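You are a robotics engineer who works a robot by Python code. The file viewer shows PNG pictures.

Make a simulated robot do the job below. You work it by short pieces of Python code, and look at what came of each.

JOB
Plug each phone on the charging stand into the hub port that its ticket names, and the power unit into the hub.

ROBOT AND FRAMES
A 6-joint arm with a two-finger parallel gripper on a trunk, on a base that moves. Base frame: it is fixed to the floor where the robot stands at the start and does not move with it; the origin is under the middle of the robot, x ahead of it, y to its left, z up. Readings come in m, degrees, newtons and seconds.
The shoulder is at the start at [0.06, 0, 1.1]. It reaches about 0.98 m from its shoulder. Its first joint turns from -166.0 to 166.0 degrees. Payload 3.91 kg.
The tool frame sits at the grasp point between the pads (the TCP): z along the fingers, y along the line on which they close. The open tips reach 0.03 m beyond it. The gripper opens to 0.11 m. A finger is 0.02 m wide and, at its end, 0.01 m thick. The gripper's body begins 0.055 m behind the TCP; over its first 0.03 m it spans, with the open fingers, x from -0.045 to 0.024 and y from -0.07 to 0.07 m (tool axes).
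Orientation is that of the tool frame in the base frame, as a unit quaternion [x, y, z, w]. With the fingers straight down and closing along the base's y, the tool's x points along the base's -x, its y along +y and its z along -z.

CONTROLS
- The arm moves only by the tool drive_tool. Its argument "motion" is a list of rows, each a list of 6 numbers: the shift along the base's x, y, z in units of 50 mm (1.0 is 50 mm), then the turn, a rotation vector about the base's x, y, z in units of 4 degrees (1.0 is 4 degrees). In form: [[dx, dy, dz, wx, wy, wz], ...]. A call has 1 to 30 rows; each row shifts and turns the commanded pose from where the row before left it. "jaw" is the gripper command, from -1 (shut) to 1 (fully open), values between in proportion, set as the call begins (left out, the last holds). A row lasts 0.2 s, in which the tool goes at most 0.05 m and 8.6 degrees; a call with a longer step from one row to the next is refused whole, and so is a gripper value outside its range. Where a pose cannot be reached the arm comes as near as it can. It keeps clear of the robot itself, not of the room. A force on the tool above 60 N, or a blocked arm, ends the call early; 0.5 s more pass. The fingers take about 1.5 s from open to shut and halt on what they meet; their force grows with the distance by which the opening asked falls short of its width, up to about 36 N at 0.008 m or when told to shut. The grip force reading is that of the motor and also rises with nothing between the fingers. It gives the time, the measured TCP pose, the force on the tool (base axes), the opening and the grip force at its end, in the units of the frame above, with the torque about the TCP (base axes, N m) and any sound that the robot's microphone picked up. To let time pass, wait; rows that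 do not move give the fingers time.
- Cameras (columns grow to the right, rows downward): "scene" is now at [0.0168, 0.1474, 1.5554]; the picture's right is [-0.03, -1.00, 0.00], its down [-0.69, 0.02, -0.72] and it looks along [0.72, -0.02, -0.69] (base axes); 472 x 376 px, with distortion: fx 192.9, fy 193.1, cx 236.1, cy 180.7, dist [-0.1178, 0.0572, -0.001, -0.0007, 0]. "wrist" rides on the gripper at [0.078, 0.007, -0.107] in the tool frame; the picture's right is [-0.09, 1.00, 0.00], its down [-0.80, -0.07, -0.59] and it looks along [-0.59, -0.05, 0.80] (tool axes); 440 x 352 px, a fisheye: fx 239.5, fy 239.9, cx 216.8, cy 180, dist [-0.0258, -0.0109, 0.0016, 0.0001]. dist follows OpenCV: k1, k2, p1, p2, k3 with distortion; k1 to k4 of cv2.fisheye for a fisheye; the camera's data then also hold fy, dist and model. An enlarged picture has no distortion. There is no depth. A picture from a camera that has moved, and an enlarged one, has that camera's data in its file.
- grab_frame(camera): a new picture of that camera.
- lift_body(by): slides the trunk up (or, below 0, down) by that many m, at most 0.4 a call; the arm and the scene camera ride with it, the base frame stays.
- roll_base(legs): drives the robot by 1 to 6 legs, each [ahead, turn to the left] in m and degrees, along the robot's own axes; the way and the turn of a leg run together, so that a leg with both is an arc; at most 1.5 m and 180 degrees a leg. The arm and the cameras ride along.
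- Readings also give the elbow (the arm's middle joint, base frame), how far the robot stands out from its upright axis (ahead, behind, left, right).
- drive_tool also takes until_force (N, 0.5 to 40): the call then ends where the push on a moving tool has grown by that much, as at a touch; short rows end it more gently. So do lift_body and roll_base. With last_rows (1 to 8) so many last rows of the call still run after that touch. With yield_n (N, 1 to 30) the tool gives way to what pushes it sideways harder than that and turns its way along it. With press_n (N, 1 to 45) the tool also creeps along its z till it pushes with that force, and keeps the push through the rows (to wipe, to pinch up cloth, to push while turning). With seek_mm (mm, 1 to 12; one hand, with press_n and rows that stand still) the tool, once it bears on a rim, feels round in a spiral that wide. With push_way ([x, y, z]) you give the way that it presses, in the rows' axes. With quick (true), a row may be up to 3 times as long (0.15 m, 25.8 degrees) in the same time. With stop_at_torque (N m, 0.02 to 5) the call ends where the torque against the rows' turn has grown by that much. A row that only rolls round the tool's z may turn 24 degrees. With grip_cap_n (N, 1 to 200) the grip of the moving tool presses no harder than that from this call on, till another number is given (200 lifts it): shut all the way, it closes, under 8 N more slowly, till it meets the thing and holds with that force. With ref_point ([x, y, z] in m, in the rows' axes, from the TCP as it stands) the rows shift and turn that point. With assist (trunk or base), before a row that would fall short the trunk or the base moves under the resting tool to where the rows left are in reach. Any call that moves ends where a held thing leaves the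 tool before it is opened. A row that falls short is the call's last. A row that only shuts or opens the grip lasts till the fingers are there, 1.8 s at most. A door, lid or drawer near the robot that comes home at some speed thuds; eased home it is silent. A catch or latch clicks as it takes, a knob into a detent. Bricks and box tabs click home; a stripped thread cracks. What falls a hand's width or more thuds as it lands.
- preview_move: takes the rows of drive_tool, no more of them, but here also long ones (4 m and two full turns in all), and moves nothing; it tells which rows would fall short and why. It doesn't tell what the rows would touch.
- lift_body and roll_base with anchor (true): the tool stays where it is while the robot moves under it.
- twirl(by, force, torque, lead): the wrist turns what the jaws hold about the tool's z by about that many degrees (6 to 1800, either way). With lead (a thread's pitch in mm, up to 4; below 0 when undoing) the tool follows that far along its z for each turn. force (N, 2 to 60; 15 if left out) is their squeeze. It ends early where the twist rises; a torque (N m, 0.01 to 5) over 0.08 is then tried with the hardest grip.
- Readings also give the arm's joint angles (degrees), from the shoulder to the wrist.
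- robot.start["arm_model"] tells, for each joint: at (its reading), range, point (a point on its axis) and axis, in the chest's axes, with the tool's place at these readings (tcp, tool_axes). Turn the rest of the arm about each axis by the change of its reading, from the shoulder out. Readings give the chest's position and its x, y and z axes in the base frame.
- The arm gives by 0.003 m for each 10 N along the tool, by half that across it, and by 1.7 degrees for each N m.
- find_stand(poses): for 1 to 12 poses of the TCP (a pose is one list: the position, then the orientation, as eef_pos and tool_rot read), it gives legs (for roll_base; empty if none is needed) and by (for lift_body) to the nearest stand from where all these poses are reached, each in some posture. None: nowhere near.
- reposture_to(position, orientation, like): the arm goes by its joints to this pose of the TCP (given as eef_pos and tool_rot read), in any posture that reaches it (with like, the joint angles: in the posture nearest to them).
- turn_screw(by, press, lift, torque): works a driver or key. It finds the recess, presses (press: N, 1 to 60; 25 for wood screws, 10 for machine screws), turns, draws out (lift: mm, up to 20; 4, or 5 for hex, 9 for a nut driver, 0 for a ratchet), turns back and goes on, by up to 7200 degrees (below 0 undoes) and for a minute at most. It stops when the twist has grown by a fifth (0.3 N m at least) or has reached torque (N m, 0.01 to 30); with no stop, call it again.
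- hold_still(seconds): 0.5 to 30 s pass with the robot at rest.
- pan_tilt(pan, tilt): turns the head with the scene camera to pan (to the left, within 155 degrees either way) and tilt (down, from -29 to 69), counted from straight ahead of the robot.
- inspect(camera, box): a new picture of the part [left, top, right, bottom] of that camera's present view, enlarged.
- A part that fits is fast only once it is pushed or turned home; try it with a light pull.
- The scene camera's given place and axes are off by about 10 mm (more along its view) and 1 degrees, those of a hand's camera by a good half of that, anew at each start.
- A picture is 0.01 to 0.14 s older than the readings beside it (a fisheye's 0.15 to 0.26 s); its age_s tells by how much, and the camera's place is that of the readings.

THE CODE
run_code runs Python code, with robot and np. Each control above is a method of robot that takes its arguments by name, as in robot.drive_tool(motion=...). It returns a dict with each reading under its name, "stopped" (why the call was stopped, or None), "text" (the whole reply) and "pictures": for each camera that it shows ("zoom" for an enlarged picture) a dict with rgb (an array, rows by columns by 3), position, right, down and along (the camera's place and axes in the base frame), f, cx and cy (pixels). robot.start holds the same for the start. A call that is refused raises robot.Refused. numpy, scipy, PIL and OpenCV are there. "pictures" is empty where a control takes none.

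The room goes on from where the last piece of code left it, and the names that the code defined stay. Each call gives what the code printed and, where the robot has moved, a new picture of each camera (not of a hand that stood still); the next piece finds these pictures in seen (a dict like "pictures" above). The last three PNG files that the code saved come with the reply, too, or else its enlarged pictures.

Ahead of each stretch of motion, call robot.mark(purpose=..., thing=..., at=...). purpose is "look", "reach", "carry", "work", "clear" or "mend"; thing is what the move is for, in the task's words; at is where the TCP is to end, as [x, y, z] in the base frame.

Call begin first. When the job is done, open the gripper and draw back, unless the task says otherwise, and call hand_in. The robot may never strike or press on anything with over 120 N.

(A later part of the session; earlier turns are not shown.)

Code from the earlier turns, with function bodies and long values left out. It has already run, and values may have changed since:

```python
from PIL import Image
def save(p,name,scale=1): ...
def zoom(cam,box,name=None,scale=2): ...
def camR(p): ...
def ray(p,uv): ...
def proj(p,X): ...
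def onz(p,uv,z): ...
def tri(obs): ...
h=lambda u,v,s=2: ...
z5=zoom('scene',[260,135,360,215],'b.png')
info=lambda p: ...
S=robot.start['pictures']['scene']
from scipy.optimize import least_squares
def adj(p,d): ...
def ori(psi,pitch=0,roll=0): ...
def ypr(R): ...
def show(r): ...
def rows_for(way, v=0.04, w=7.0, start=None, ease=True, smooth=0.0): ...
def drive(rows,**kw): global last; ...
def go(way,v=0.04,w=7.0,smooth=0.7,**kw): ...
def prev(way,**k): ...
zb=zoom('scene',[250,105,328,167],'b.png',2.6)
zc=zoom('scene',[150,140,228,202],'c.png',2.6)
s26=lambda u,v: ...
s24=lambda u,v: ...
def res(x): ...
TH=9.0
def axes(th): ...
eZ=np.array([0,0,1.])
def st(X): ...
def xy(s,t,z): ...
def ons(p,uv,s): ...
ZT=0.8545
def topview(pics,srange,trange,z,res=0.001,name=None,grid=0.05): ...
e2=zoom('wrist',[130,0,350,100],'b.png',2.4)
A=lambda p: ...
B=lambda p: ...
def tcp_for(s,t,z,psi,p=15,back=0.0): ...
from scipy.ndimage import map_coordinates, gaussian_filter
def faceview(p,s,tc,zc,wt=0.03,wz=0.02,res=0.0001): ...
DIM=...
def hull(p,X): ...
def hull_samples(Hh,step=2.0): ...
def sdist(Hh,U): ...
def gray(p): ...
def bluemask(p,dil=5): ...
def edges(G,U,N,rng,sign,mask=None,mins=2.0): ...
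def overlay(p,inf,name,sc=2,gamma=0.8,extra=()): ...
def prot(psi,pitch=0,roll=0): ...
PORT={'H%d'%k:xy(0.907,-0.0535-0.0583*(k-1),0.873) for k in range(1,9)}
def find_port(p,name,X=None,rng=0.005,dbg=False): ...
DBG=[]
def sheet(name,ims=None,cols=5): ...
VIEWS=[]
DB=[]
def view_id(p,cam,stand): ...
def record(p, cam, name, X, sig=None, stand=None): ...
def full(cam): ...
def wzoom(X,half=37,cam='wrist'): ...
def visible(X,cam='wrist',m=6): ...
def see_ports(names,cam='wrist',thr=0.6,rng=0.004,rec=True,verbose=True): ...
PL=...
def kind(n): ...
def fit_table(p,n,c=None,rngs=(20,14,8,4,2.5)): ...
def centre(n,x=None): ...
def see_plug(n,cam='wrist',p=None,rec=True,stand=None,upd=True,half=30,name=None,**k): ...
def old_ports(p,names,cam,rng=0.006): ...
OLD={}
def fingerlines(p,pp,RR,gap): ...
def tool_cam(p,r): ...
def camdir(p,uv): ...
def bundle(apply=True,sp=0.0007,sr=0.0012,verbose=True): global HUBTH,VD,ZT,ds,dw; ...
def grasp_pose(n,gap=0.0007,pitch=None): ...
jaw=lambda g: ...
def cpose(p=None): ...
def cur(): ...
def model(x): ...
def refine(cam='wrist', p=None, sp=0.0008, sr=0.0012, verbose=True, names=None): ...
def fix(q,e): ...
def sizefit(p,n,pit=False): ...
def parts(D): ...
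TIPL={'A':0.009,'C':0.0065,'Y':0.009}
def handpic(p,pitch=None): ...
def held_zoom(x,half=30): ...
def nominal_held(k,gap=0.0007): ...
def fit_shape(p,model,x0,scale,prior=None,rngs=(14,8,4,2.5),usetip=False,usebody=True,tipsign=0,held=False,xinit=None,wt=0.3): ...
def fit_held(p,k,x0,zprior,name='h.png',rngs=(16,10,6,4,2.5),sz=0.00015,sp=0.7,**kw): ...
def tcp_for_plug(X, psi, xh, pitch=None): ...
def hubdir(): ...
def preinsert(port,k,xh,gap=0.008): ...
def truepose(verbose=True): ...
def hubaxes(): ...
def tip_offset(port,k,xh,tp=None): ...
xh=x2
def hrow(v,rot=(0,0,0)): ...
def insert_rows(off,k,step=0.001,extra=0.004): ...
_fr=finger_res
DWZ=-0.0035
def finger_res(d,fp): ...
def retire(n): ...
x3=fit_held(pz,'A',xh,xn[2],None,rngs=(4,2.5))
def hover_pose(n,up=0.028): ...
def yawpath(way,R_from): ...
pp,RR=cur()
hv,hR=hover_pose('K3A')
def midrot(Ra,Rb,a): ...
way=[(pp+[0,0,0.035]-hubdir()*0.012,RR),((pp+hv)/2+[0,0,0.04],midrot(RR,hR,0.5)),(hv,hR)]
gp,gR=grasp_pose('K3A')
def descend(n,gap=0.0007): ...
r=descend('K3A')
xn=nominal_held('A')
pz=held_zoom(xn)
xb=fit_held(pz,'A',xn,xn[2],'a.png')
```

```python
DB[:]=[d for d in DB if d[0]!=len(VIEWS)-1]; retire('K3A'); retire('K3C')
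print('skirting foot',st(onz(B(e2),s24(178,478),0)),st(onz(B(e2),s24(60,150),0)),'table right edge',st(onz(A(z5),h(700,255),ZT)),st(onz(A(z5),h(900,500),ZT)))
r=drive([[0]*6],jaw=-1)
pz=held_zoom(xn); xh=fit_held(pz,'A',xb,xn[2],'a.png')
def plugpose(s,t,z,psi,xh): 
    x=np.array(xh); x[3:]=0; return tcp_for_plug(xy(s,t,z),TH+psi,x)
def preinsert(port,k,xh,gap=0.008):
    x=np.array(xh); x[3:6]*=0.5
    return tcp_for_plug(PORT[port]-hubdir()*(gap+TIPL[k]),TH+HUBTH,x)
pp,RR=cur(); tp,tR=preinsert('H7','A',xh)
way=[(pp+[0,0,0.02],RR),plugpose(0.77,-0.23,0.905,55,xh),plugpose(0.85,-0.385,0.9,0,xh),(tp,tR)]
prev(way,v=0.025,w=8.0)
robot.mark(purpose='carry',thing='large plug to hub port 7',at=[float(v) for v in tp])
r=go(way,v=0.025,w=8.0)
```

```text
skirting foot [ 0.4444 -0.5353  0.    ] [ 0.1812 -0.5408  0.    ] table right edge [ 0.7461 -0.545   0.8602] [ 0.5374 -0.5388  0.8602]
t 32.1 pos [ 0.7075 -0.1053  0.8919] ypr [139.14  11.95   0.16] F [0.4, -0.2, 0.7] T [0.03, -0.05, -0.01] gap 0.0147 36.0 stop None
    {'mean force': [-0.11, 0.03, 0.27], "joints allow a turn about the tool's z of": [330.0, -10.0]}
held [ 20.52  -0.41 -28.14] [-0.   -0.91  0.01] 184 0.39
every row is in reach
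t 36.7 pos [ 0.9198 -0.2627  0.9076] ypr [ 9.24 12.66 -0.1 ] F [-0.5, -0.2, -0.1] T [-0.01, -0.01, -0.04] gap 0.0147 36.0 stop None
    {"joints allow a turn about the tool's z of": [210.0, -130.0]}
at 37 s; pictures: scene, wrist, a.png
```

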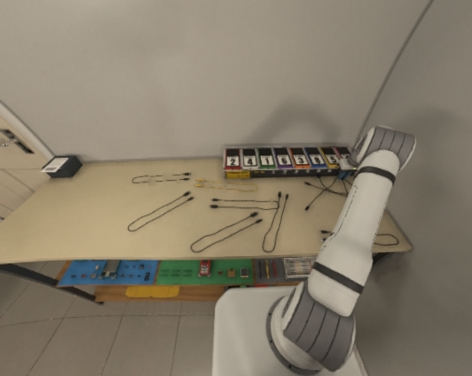

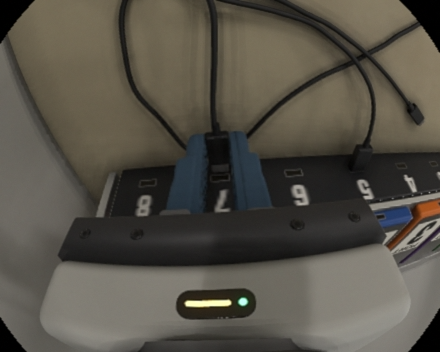

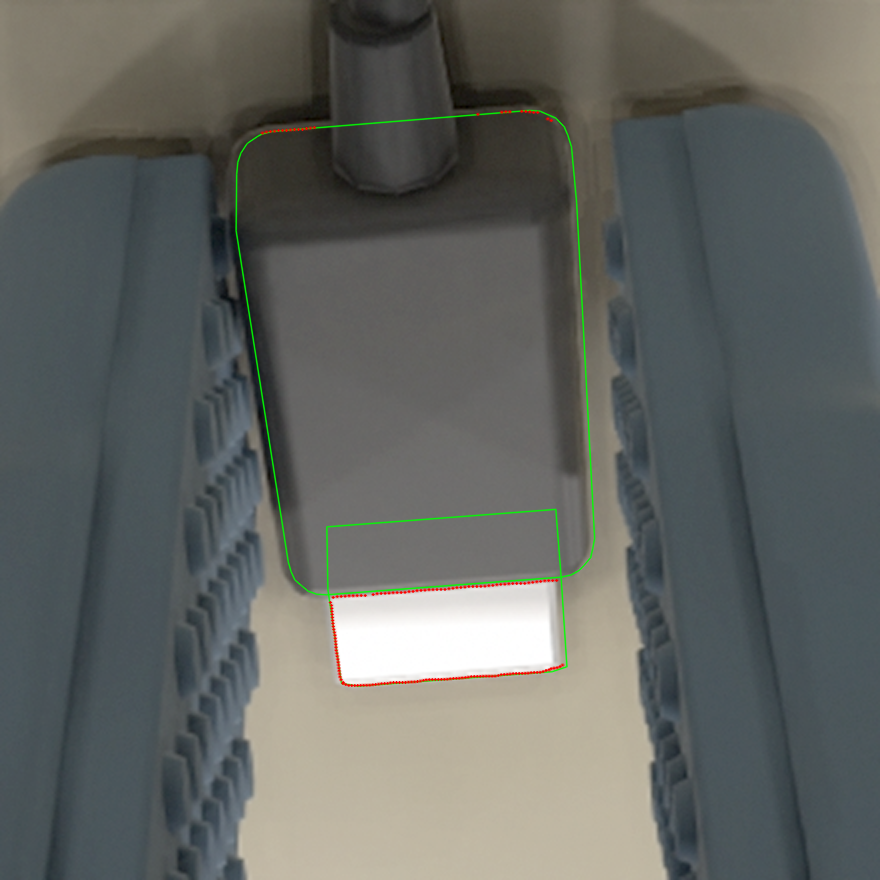

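```python
stale=see_ports(['H6','H7','H8'],rec=False)
last=robot.hold_still(seconds=0.5)
DBG.clear()
see_ports(['H3','H4','H6','H7','H8','P5','P6'])
sheet('a.png',cols=7); DBG.clear()
pz=held_zoom(xh); xh=fit_held(pz,'A',xh,xn[2],'b.png',rngs=(10,6,4,2.5))
off,e=tip_offset('H7','A',xh)
```

```text
H6 [-0.    1.74] 0.84; H7 [0.76 1.75] 0.79; H8 [1.65 1.89] 0.83; 
H3 [2.06 1.1 ] 0.95; H4 [1.87 1.12] 0.94; H6 [1.74 1.04] 0.9; H7 [1.72 0.97] 0.86; H8 [1.8  1.01] 0.9; 
held [ 20.59   0.1  -28.13] [ 0.19  0.04 -0.23] 225 0.3
view fix [ 0.23 -1.43 -0.91 -1.32  0.17 -1.  ] res [-0.1  0.1 -0.1 -0.3 -0.1 -0.1  0.2  0.5 -0.2 -0.3]
tip rel port (fwd,left,up) mm [-6.72  0.15 -0.7 ] ypr [ 0.35  0.7  -0.46]
at 37 s; pictures: scene, wrist, a.png, b.png
```

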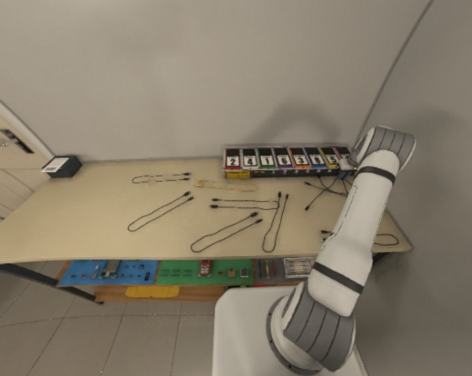

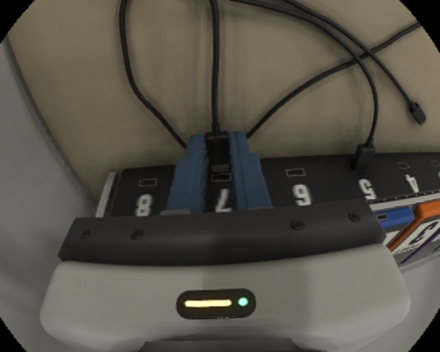

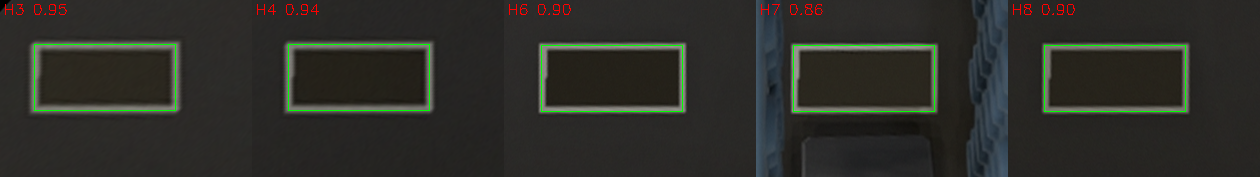

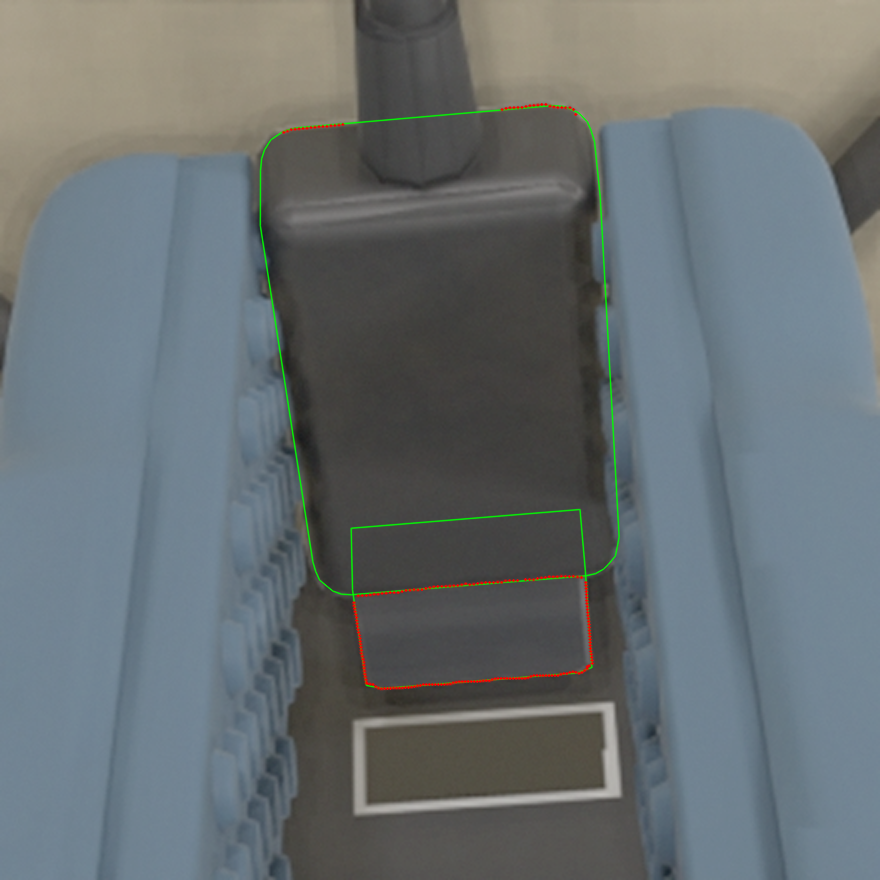

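```python
Z6=[0.0]*6
def Fh(r): return (hubaxes()@np.array(r.get('mean force',r['contact_force']))).round(1)
def enter(port,k,off,depth,up=0.0002,guard=6):
    d=-off[0]-0.0015; ly=-off[1]; lz=up-off[2]
    rows=[hrow([d*0.4,ly*0.7,lz*0.7]),hrow([d*0.35,ly*0.3,lz*0.3]),hrow([d*0.25,0,0])]
    n=int(np.ceil((0.0015+depth)/0.0012)); rows+=[hrow([(0.0015+depth)/n,0,0])]*n
    robot.mark(purpose='work',thing=('large plug into hub port '+port[1] if port[0]=='H' else 'small plug into phone %s from the left'%port[1] if port[0]=='P' else 'power plug into '+{'DCI':'DC IN of the hub','DCO':'DC OUT of the power unit'}[port]),at=[float(v) for v in cur()[0]+hubaxes().T@(np.array([TIPL[k],0,0])-off)])
    r=drive(rows,until_force=guard); print('  F',Fh(r)); return r
def home(push,back,guard=28):
    n=int(np.ceil(push/0.0015))
    r=drive([hrow([push/n,0,0])]*n+[Z6]+[hrow([-back/3,0,0])]*3+[Z6]*3,until_force=guard); print('  F',Fh(r),'heard',r.get('heard')); return r
def check(port,k,xh,ports,name='c.png'):
    see_ports(ports,verbose=False); DBG.clear(); off,e=tip_offset(port,k,xh)
    pz=held_zoom(xh); q=handpic(pz); overlay(q,dict(hulls=[hull(q,xh[:3]+prot(*xh[3:6]).apply(v)) for v in parts(DIM[k])][:1]),name,2,0.6); return off
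r=enter('H7','A',off,0.004)
if not r['stopped']:
    r=home(0.011,0.0074)
    check('H7','A',xh,['H3','H4','H6','H8'])
```

```text
t 39.3 pos [ 0.9288 -0.2607  0.9088] ypr [ 9.26 12.19 -0.3 ] F [-5.4, -0.1, -1.4] T [0.0, 0.18, 0.0] gap 0.0147 35.4 stop None
    {"joints allow a turn about the tool's z of": [210.0, -130.0]}
  F [-5.3  0.8 -1.4]
t 42.5 pos [ 0.9351 -0.2603  0.9082] ypr [ 9.25 12.54 -0.21] F [1.8, -0.3, -2.4] T [0.01, -0.02, -0.03] gap 0.0147 36.0 stop None
    {'mean force': [1.71, -0.3, -1.58], "joints allow a turn about the tool's z of": [210.0, -130.0], 'heard': 'snap'}
  F [ 1.6 -0.6 -1.6] heard snap

view fix [-0.54 -0.43 -0.91 -0.41  0.53  0.08] res [ 0.   0.3 -0.1 -0.5  0.   0.2]
tip rel port (fwd,left,up) mm [ 8.88 -0.02  0.47] ypr [ 0.31  0.6  -0.46]
at 43 s; pictures: scene, wrist, c.png
```

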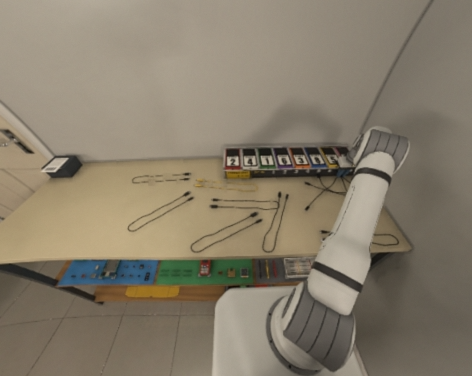

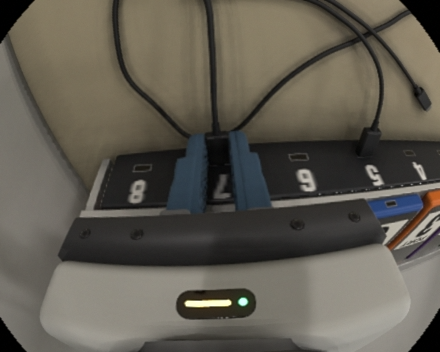

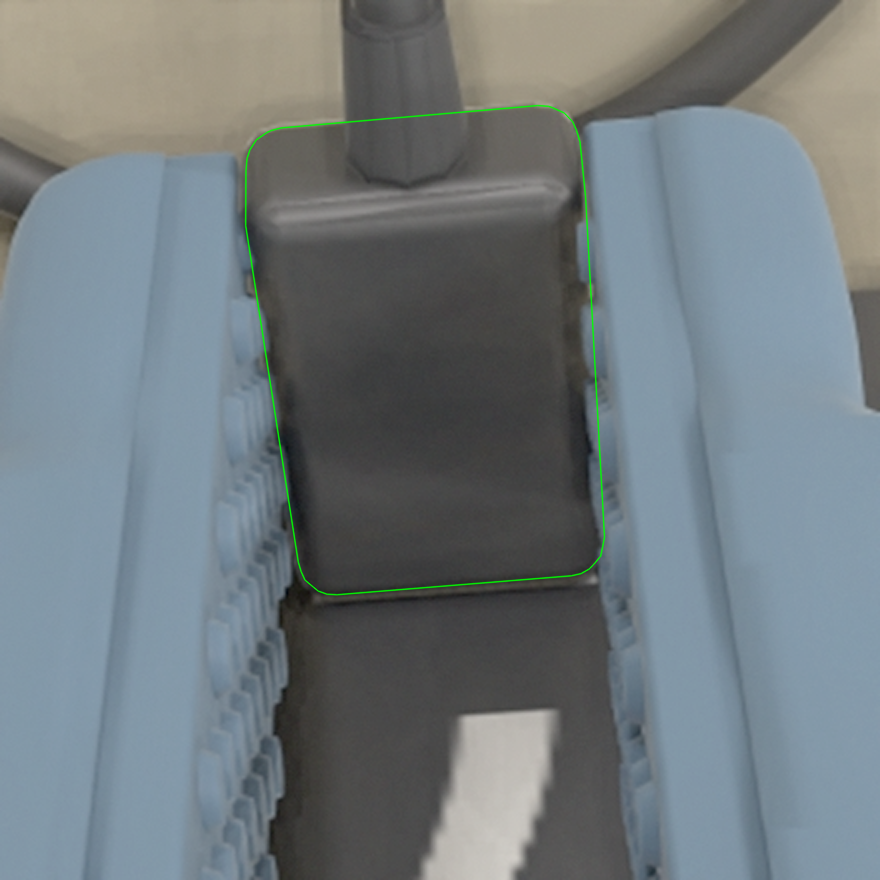

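```python
u1=zoom('wrist',[0,20,150,260],'a.png',2.2)
u2=zoom('scene',[325,105,435,215],'b.png',2.4)
```

```text
at 43 s; pictures: a.png, b.png
```

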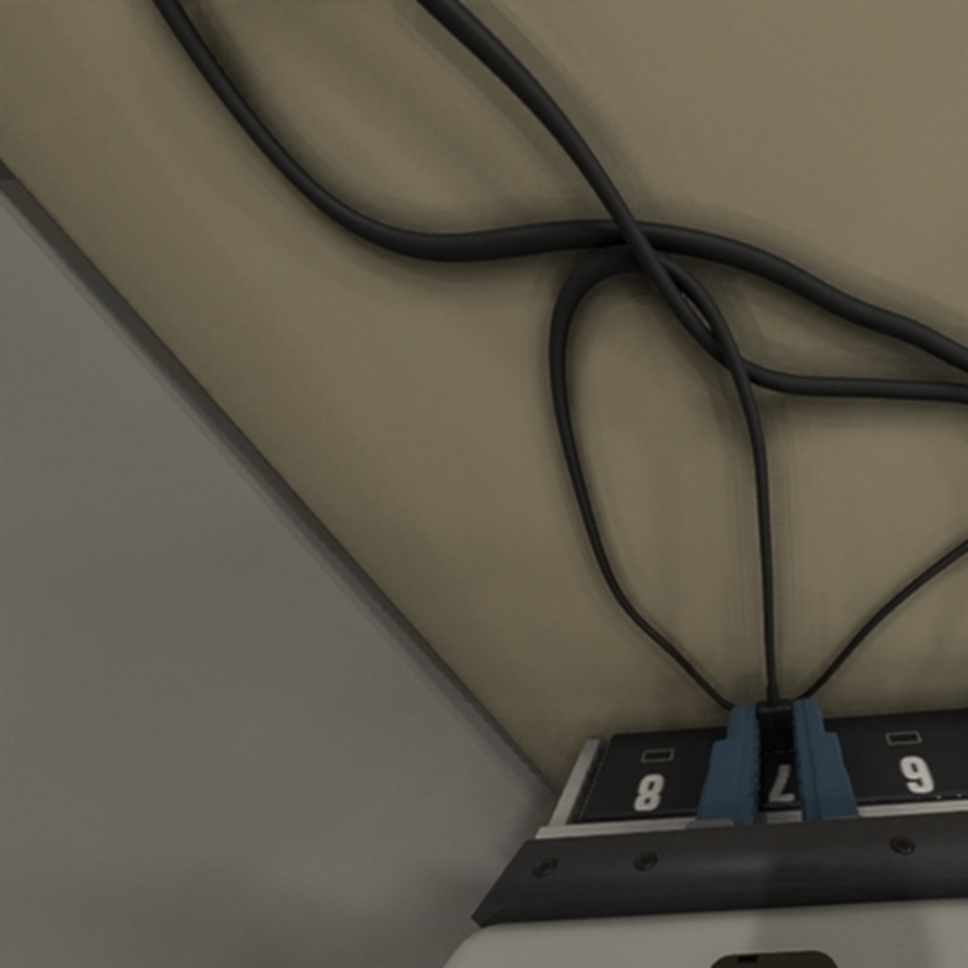

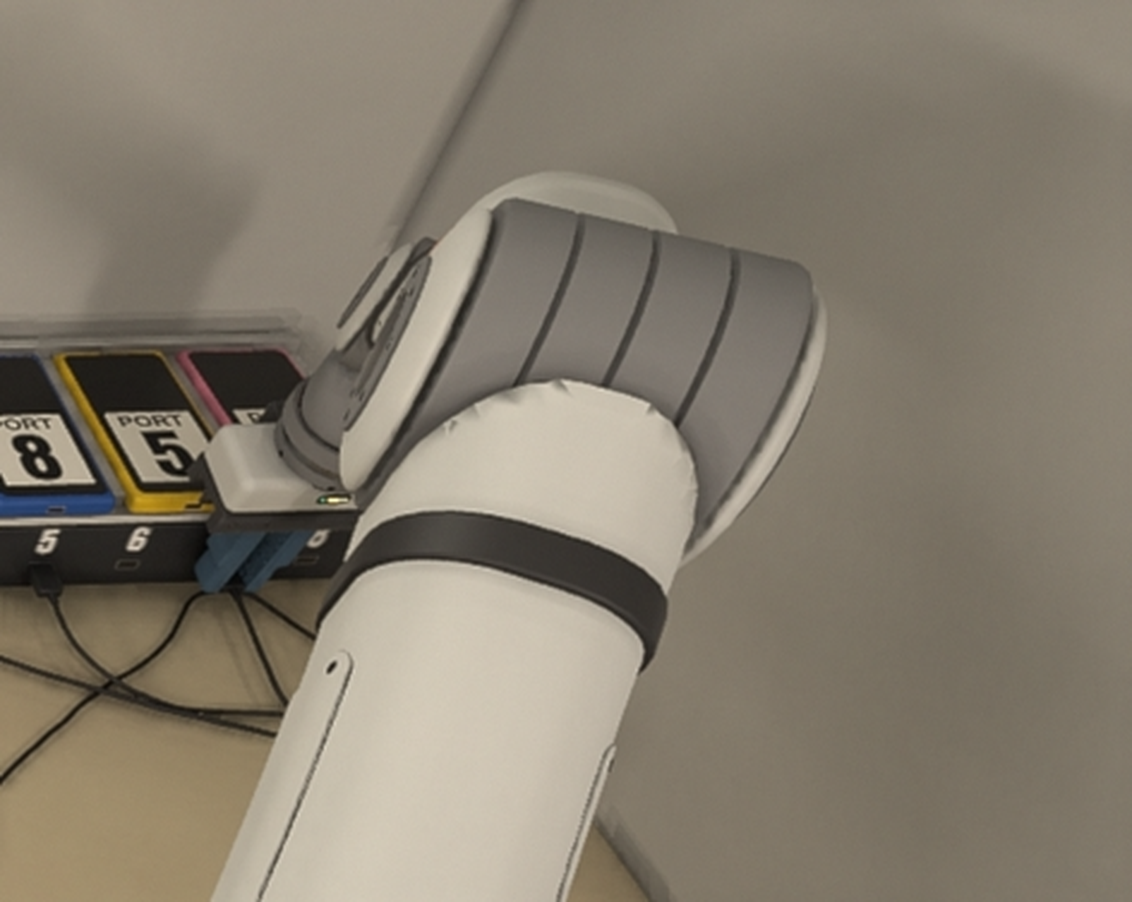

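```python
q=B(u1)
print('table edge',[st(onz(q,h(*uv,2.2),ZT)) for uv in [(10,172),(300,500),(540,775)]])
print('stand leg',st(onz(q,h(586,740,2.2),ZT)))
# vertical wall corner from two scene places
def hline(p,uv):
    d=st(ray(p,uv)); o=st(p['position']); return o[:2],d[:2]
for a,b in [((A(zb),s26(1055,5)),(A(u2),s24(522,3))),((A(zb),s26(955,350)),(A(u2),s24(390,242)))]:
    for p,uv in (a,b):
        o,d=hline(p,uv); print(o,d,'t at s=1.08:',o[1]+d[1]*(1.08-o[0])/d[0])
print('table back edge',st(onz(A(zc),s26(400,115),ZT)))
# wrist housing size in first scene picture
wc=np.array([0.3604,0.2331,1.3735]); ax=np.array([-0.6131,0.79,0]); q=A(S)
ex=[]
for L in (0.05,0.06,0.07):
    an=np.radians(np.arange(0,360,15)); e1_=np.cross(ax,eZ)
    ex.append(proj(q,wc+ax*L+0.04*(np.cos(an)[:,None]*e1_+np.sin(an)[:,None]*eZ)))
im=overlay(q,None,None,6,0.8,extra=ex); Image.fromarray(im[500:1250,850:1700]).save('a.png')
```

```text
table edge [array([ 0.7489, -0.545 ,  0.8602]), array([ 0.802 , -0.5449,  0.8602]), array([ 0.935 , -0.5466,  0.8602])]
stand leg [ 0.9101 -0.5065  0.8602]
[0.026  0.1463] [ 0.7753 -0.5103] t at s=1.08: -0.5475610818419541
[0.202  0.1269] [ 0.7479 -0.5761] t at s=1.08: -0.5493770432923656
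[0.026  0.1463] [ 0.7401 -0.4876] t at s=1.08: -0.548168614985221
[0.202  0.1269] [ 0.7117 -0.5439] t at s=1.08: -0.5440717131733311
table back edge [1.0765 0.3671 0.8602]
at 43 s; pictures: a.png
```

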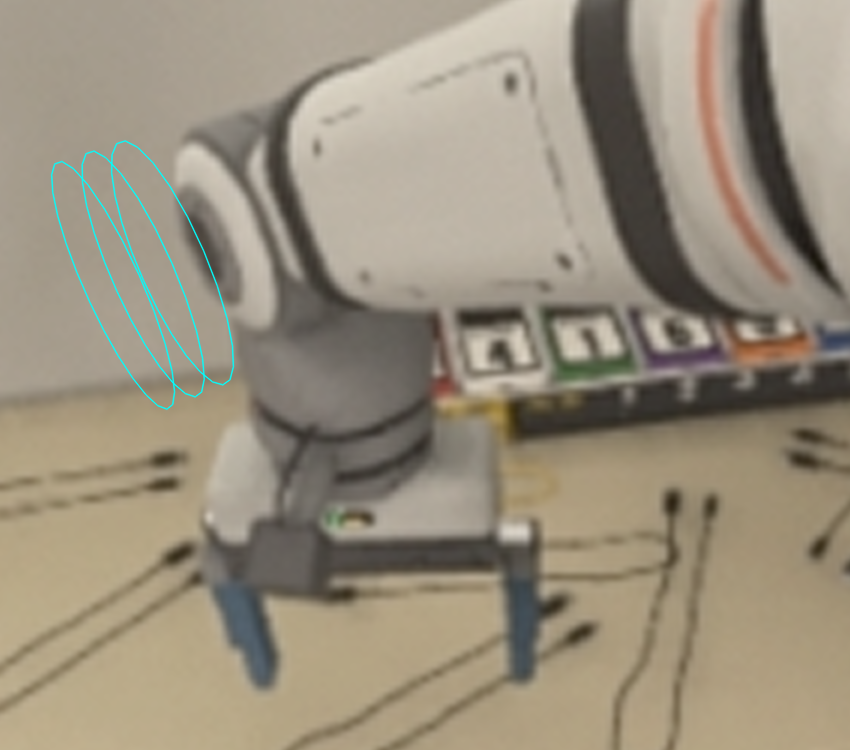

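```python
def go(way,v=0.04,w=7.0,smooth=0.7,still=2,**kw):
    rows=rows_for(way,v,w,smooth=smooth)+[Z6]*still
    while len(rows)>30:
        r=drive(rows[:24],**kw); rows=rows[24:]
        if r['stopped']: return r
    return drive(rows,**kw)
OPEN={'A':0.028,'C':0.024,'Y':0.022}
def leave_to(n,what,done,via=None,rise=0.035,mid=0.04,g=None,lead=0.35,up=0.028):
    pp,RR=cur(); hv,hR=hover_pose(n,up); p1=pp+[0,0,rise]-hubdir()*0.012
    way=[(p1,RR)]+(via or [((p1+hv)/2+[0,0,mid/2],midrot(RR,hR,lead))])+[(hv,hR)]
    pv=robot.preview_move(motion=[[float(x) for x in q] for q in rows_for(way,w=8.0)][:30])['text']
    if 'every row is in reach' not in pv: print(pv); return None
    robot.mark(purpose='clear',thing=done,at=[float(v) for v in p1])
    drive([Z6],jaw=jaw(g or OPEN[kind(n)]))
    robot.mark(purpose='reach',thing=what,at=[float(v) for v in grasp_pose(n)[0]])
    r=go(way,w=8.0); print(r['joint angles']); return r
r=leave_to('K1A','large plug of the lead for hub port 8','large plug in hub port 7')
print(PL['K1A']); retire('K1A'); retire('K1C')
see_plug('K1A',half=37,name='b.png',rec=False); DBG.clear()
```

```text
t 43.6 pos [ 0.9337 -0.261   0.9077] ypr [ 9.22 12.56  0.14] F [-0.2, -0.3, -0.9] T [-0.01, 0.0, -0.02] gap 0.0278 0.1 stop None
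    {'mean force': [0.89, 0.11, -0.56], "joints allow a turn about the tool's z of": [210.0, -130.0]}
t 47.0 pos [ 0.5724 -0.1423  0.9195] ypr [92.93 11.86  0.02] F [-0.2, 0.0, 0.3] T [0.03, 0.01, 0.0] gap 0.0278 0.0 stop None
    {'mean force': [-0.1, 0.22, -0.26], "joints allow a turn about the tool's z of": [310.0, -30.0]}
[42.3, 24.5, 0.0, 133.2, 19.1, 30.7, -143.2]
(np.float64(0.544865220211409), np.float64(-0.2164438291898657), np.float64(84.04735116155895))
K1A [ 0.5457 -0.2176 83.7506] 204 0.24
at 47 s; pictures: scene, wrist, b.png
```

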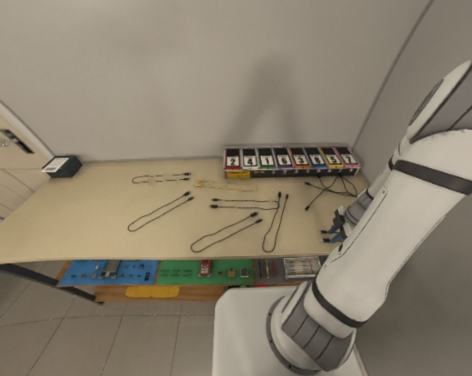

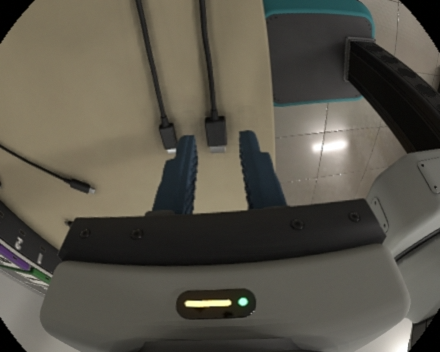

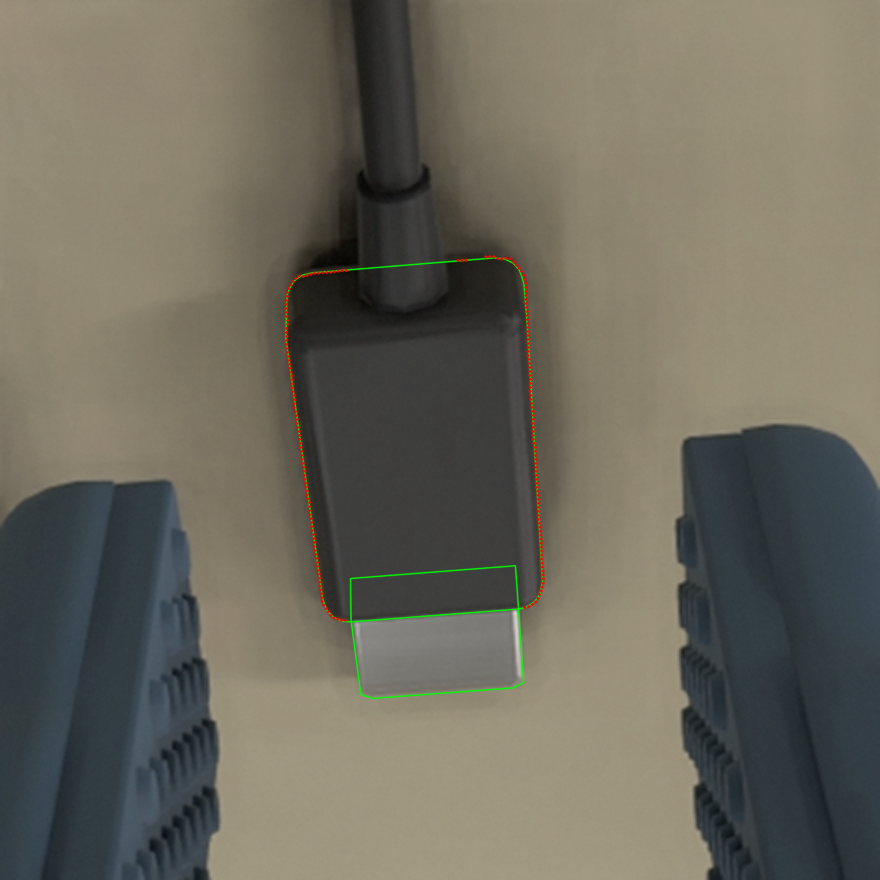

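```python
def scene_top(name='a.png',sr=(0.48,0.98),tr=(-0.57,0.45),res=0.0008,boxes=None,z=None):
    F=full('scene'); tl=[]
    for s_ in np.arange(sr[0]+0.12,sr[1],0.24):
        for t_ in np.arange(tr[0]+0.13,tr[1]+0.1,0.24): tl.append(wzoom(xy(s_,t_,ZT),50,'scene'))
    topview([A(F)]+[A(t) for t in tl],sr,tr,(z or ZT+0.003),res,name)
scene_top()
u2=zoom('scene',[290,140,375,215],'b.png',2.4)
```

```text
at 47 s; pictures: a.png, b.png
```

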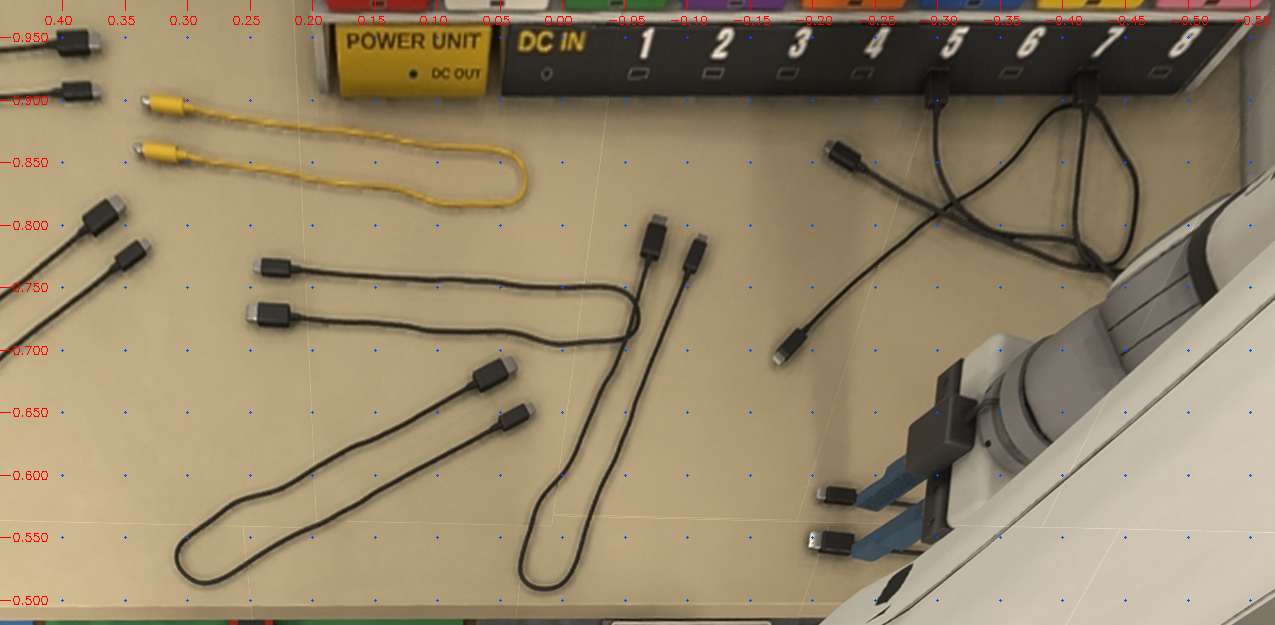

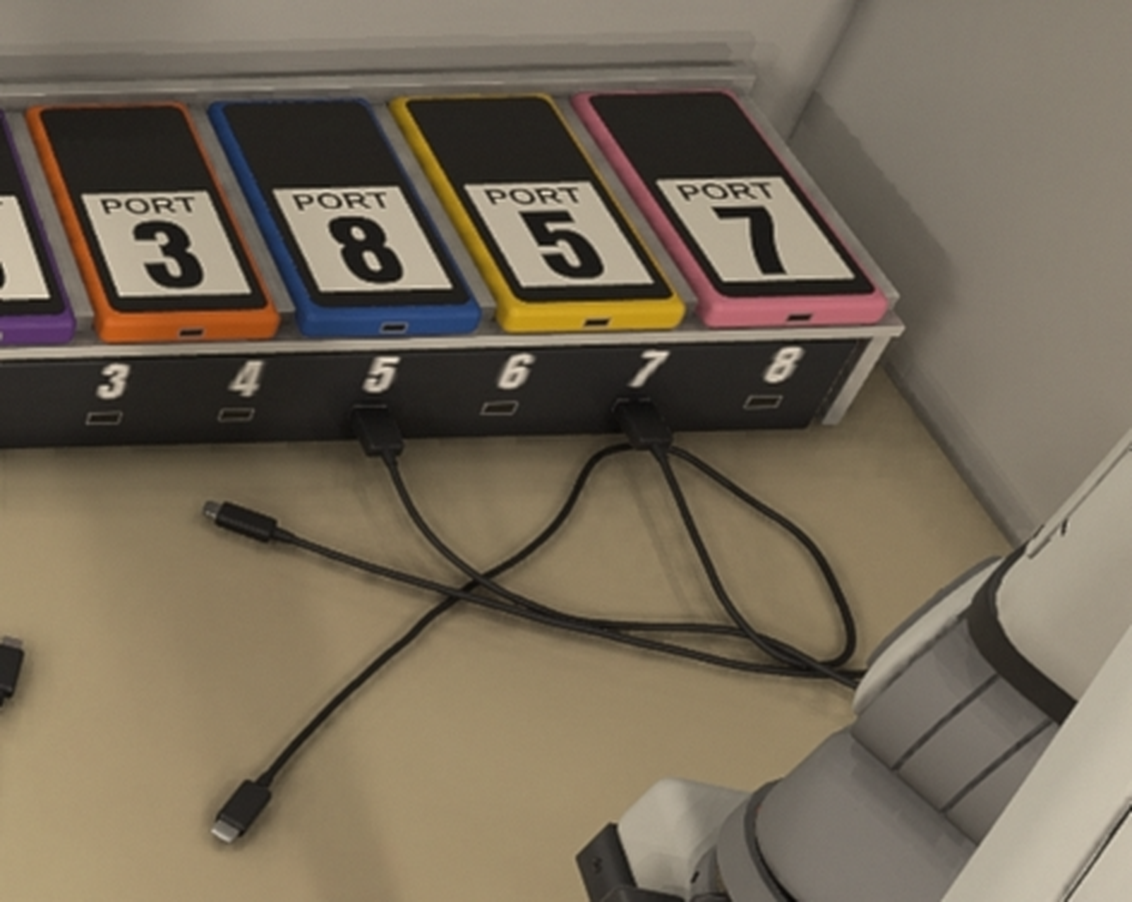

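```python
def pick(n):
    r=descend(n)
    if not any('touch' in k for k in r): print('no touch'); 
    r=drive([Z6],jaw=-1); return r
def carry(port,k,mids,thing,v=0.025,lift=0.02,back=0.035,above=0.016,x=None):
    xn=nominal_held(k) if x is None else x; pp,RR=cur(); tp,tR=preinsert(port,k,xn); s_,t_,z_=st(PORT[port])
    way=[(pp+[0,0,lift],RR)]+[plugpose(*m,xn) for m in mids]+[(tp-hubdir()*back+[0,0,above],tR),(tp,tR)]
    rows=rows_for(way,v=v,w=8.0)
    robot.mark(purpose='carry',thing=thing,at=[float(v) for v in tp])
    return go(way,v=v,w=8.0)
def measure(port,k,ports,x0=None,rngs=(16,10,6,4,2.5),gap=0.0007,**kw):
    global xh,off
    xn=nominal_held(k,gap); DBG.clear(); see_ports(ports); sheet('a.png',cols=7); DBG.clear()
    pz=held_zoom(xn); xh=fit_held(pz,k,xn if x0 is None else x0,xn[2],'b.png',rngs=rngs,**kw); off,e=tip_offset(port,k,xh)
r=pick('K1A')
if 0.0135<r['finger_gap']<0.0165:
    r=carry('H8','A',[(0.68,-0.33,0.905,20)],'large plug to hub port 8')
    measure('H8','A',['H4','H6','H8','P5','P6','P7'])
```

```text
t 50.1 pos [ 0.5733 -0.1366  0.8921] ypr [92.77 11.86  0.04] F [-0.3, -0.4, 0.4] T [0.0, -0.03, 0.0] gap 0.0278 0.0 stop None
    {"joints allow a turn about the tool's z of": [320.0, -20.0], 'a touch in row 11; it went on from row 16': ''}
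height over touch (mm): cam 2.16 reading 0.52
t 51.3 pos [ 0.5734 -0.1366  0.8919] ypr [92.77 11.86  0.04] F [-0.4, -0.3, -1.1] T [-0.01, -0.02, 0.01] gap 0.0148 36.5 stop None
    {'mean force': [-0.04, 0.03, -0.06], "joints allow a turn about the tool's z of": [320.0, -20.0]}
t 56.1 pos [ 0.9305 -0.3218  0.9071] ypr [ 9.11 12.22  0.06] F [0.6, 0.0, -0.2] T [0.01, -0.01, 0.0] gap 0.0148 36.3 stop None
    {'mean force': [-0.16, 0.35, -0.02], "joints allow a turn about the tool's z of": [210.0, -130.0]}
H6 [0.77 0.57] 0.93; H8 [-0.01  0.83] 0.86; P6 [1.63 0.74] 0.93; 
held [ 22.73   0.1  -28.12] [ 0.   -0.01 -0.  ] 110 0.11
view fix [ 0.84  0.28 -1.33  0.65  1.16 -1.82] res [ 0.3 -0.3  0.1 -0.1 -0.8  0.4]
tip rel port (fwd,left,up) mm [-3.54 -0.73 -1.24] ypr [0.06 0.17 0.01]
at 56 s; pictures: scene, wrist, a.png, b.png
```

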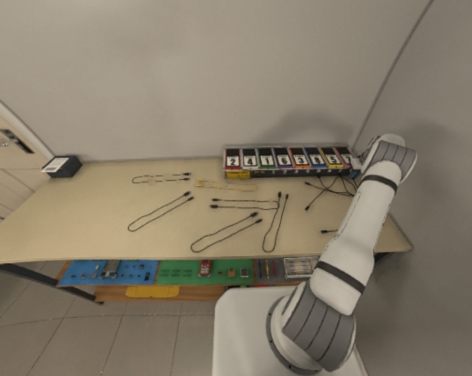

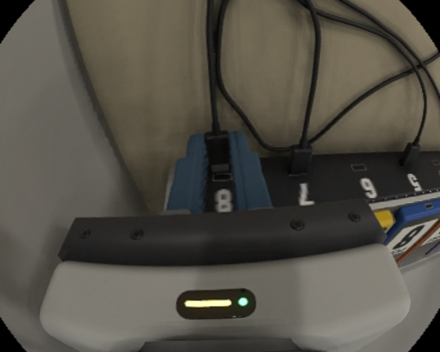

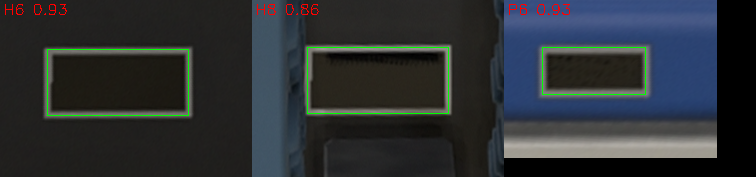

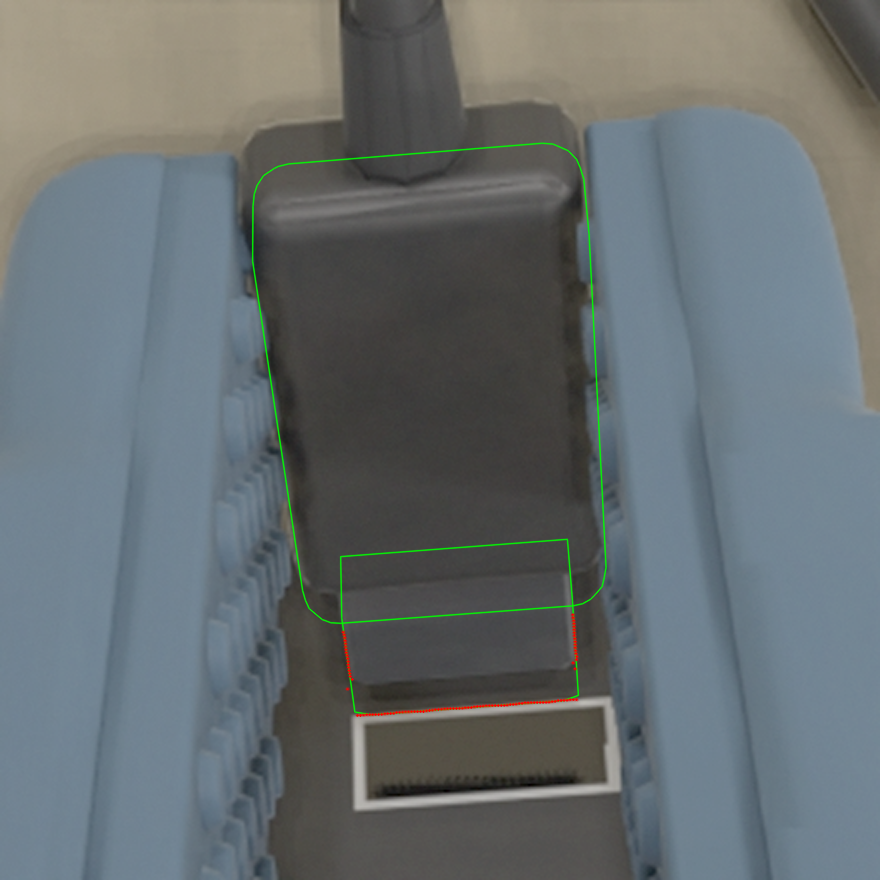

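```python
def fit_held(p,k,x0,zprior,name='h.png',rngs=(4,3,2.5),sz=0.00015,sp=0.7,pre=True,**kw):
    D=DIM[k]; q=handpic(p)
    model=lambda x:(np.array(x[:3]),prot(*x[3:6]),D)
    xp=np.array([x0[0],0.0001,zprior,0,0,0],float); x=np.array(x0,float)
    if pre:
        G=gaussian_filter(gray(q),0.6); hb,ht,hc=[hull(q,x[:3]+prot(*x[3:6]).apply(v)) for v in parts(D)]
        U,N=hull_samples(hb); m=(N[:,1]<-0.97)&(sdist(hc,U)>4); E=edges(G,U[m],N[m],22,1,bluemask(q))
        if len(E)>5:
            s=least_squares(lambda d:sdist(hull(q,x[:3]+[d[0]*1e-3,0,0]+prot(*x[3:6]).apply(parts(D)[0])),E),[0.],loss='soft_l1'); x[0]+=s.x[0]*1e-3; xp[0]=x[0]
    x,inf=fit_shape(q,model,xp,[1e-3]*3+[1]*3,prior=np.array([0.005,0.001,sz,0.4,sp,0.5]),rngs=rngs,usetip=True,held=True,xinit=x,**kw)
    print('held',(x[:3]*1000).round(2),x[3:].round(2),inf['n'],inf['med']); overlay(q,inf,name,2,0.6); return x
def measure(port,k,ports,x0=None,gap=0.0007,**kw):
    global xh,off
    xn=nominal_held(k,gap); DBG.clear(); see_ports(ports); sheet('a.png',cols=7); DBG.clear()
    pz=held_zoom(xn); xh=fit_held(pz,k,xn if x0 is None else x0,xn[2],'b.png',**kw); off,e=tip_offset(port,k,xh)
measure('H8','A',['H6','H8','P6'])
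```

```text
H6 [0.77 0.57] 0.93; H8 [-0.01  0.83] 0.86; P6 [1.63 0.75] 0.93; 
held [ 20.27   0.07 -28.14] [ 0.16 -0.2  -0.19] 227 0.27
view fix [ 0.84  0.28 -1.33  0.65  1.16 -1.82] res [ 0.4 -0.3  0.1 -0.1 -0.8  0.4]
tip rel port (fwd,left,up) mm [-6.   -0.74 -1.3 ] ypr [ 0.21 -0.02 -0.18]
at 56 s; pictures: a.png, b.png
```

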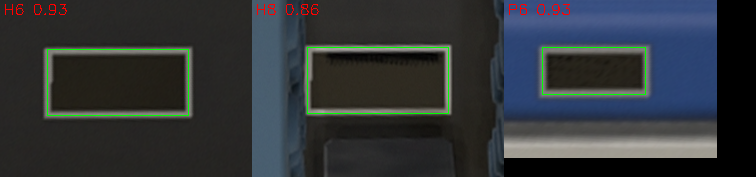

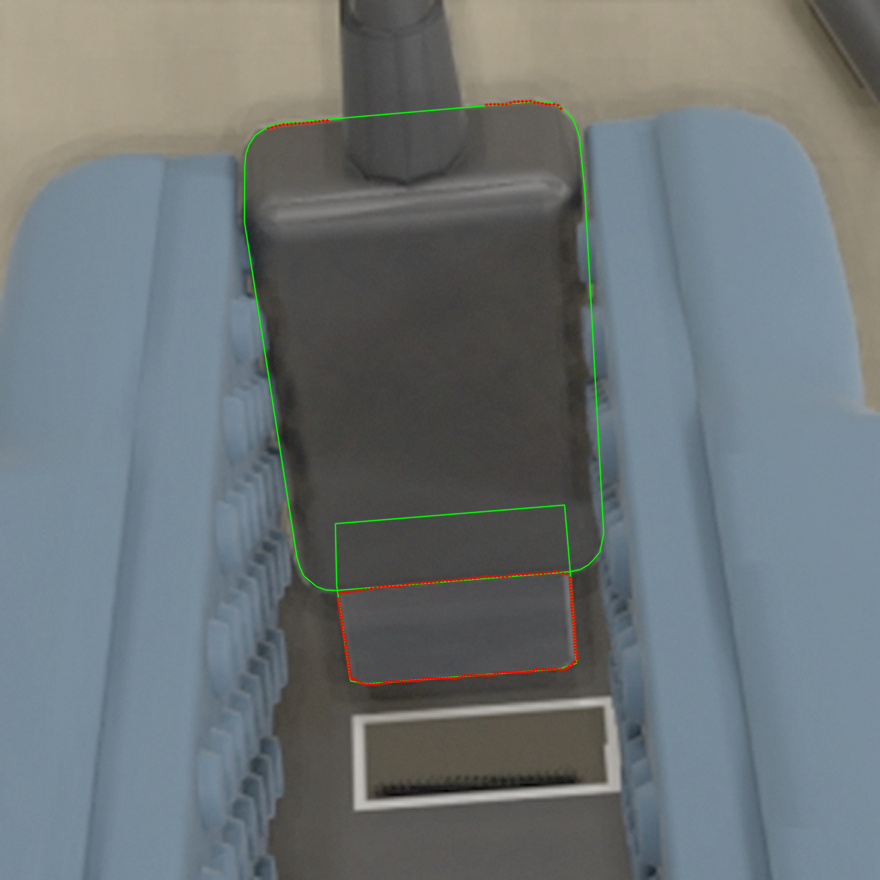

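```python
r=enter('H8','A',off,0.004,guard=8)
if not r['stopped']:
    r=home(0.011,0.0076)
    check('H8','A',xh,['H4','H6','P6','P7'])
```

```text
t 57.9 pos [ 0.9376 -0.3204  0.9082] ypr [ 9.22 11.99  0.07] F [-4.9, -0.3, 0.3] T [0.02, 0.11, 0.04] gap 0.0148 35.9 stop None
    {"joints allow a turn about the tool's z of": [210.0, -130.0]}
  F [-4.9  0.5  0.3]
t 61.1 pos [ 0.9444 -0.3185  0.9087] ypr [ 9.12 12.09 -0.04] F [1.3, -0.2, -1.5] T [0.0, -0.02, -0.02] gap 0.0148 36.2 stop None
    {'mean force': [1.78, 0.01, -1.62], "joints allow a turn about the tool's z of": [210.0, -130.0], 'heard': 'snap'}
  F [ 1.8 -0.3 -1.6] heard snap

view fix [ 0.35 -0.56 -0.29 -0.35 -0.05 -0.35] res [-0.1  0. ]
tip rel port (fwd,left,up) mm [ 9.49  0.44 -0.09] ypr [ 0.17 -0.04 -0.24]
at 61 s; pictures: scene, wrist, c.png
```

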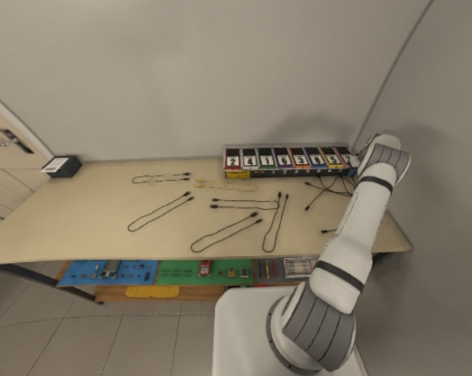

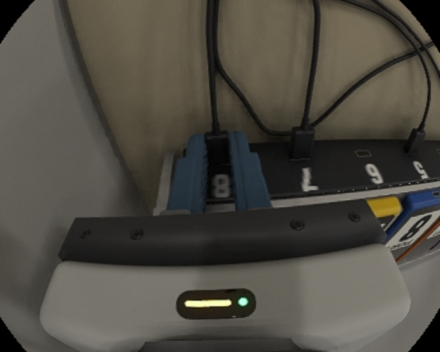

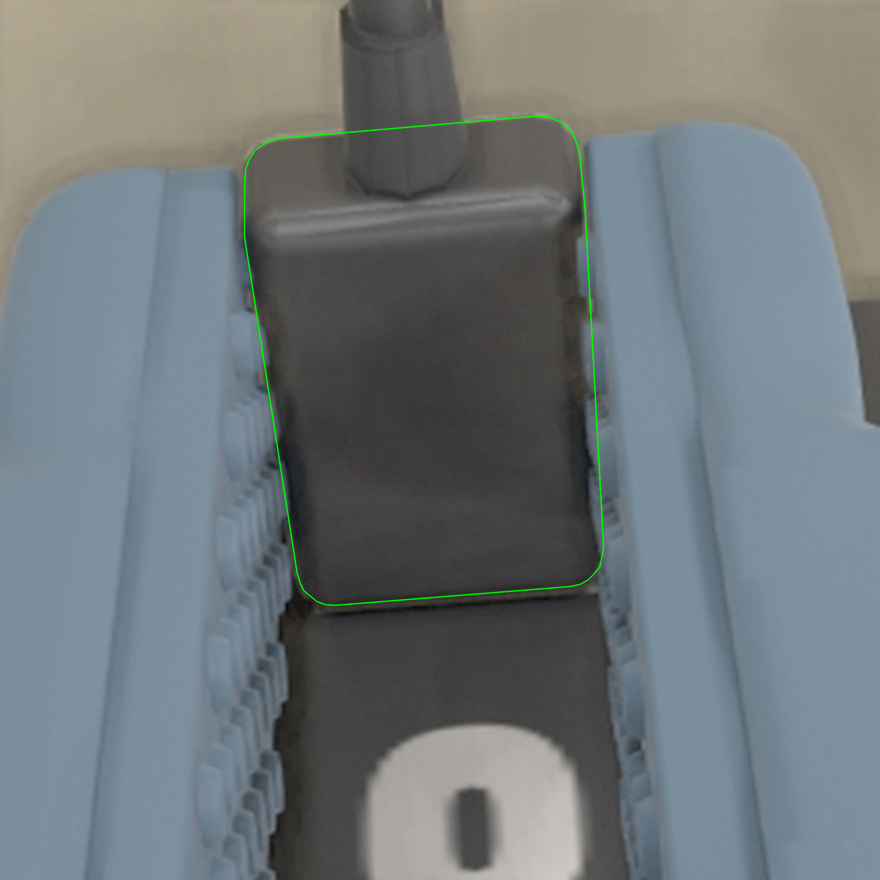

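```python
print(PL['K3C'])
r=leave_to('K3C','small plug of the port 7 lead, for the pink phone','large plug in hub port 8')
if r: see_plug('K3C',half=37,name='b.png',rec=False); DBG.clear()
```

```text
(np.float64(0.7034197526290112), np.float64(-0.18127699283411444), np.float64(137.8609479765518))
t 61.9 pos [ 0.9429 -0.3175  0.9083] ypr [ 9.12 12.09 -0.04] F [0.3, 0.3, -0.5] T [0.01, 0.02, -0.01] gap 0.0239 0.1 stop None
    {'mean force': [1.14, 0.02, -0.41], "joints allow a turn about the tool's z of": [210.0, -130.0]}
t 66.4 pos [ 0.7341 -0.0766  0.9184] ypr [146.56  11.88   0.34] F [0.7, 0.1, 0.2] T [0.0, 0.01, -0.03] gap 0.0239 0.0 stop None
    {'mean force': [0.28, 0.3, -0.23], "joints allow a turn about the tool's z of": [330.0, 0.0]}
[22.4, 37.4, 0.0, 106.1, 5.2, 47.7, -163.6]
K3C [  0.7038  -0.1824 137.0671] 176 0.2
at 66 s; pictures: scene, wrist, b.png
```

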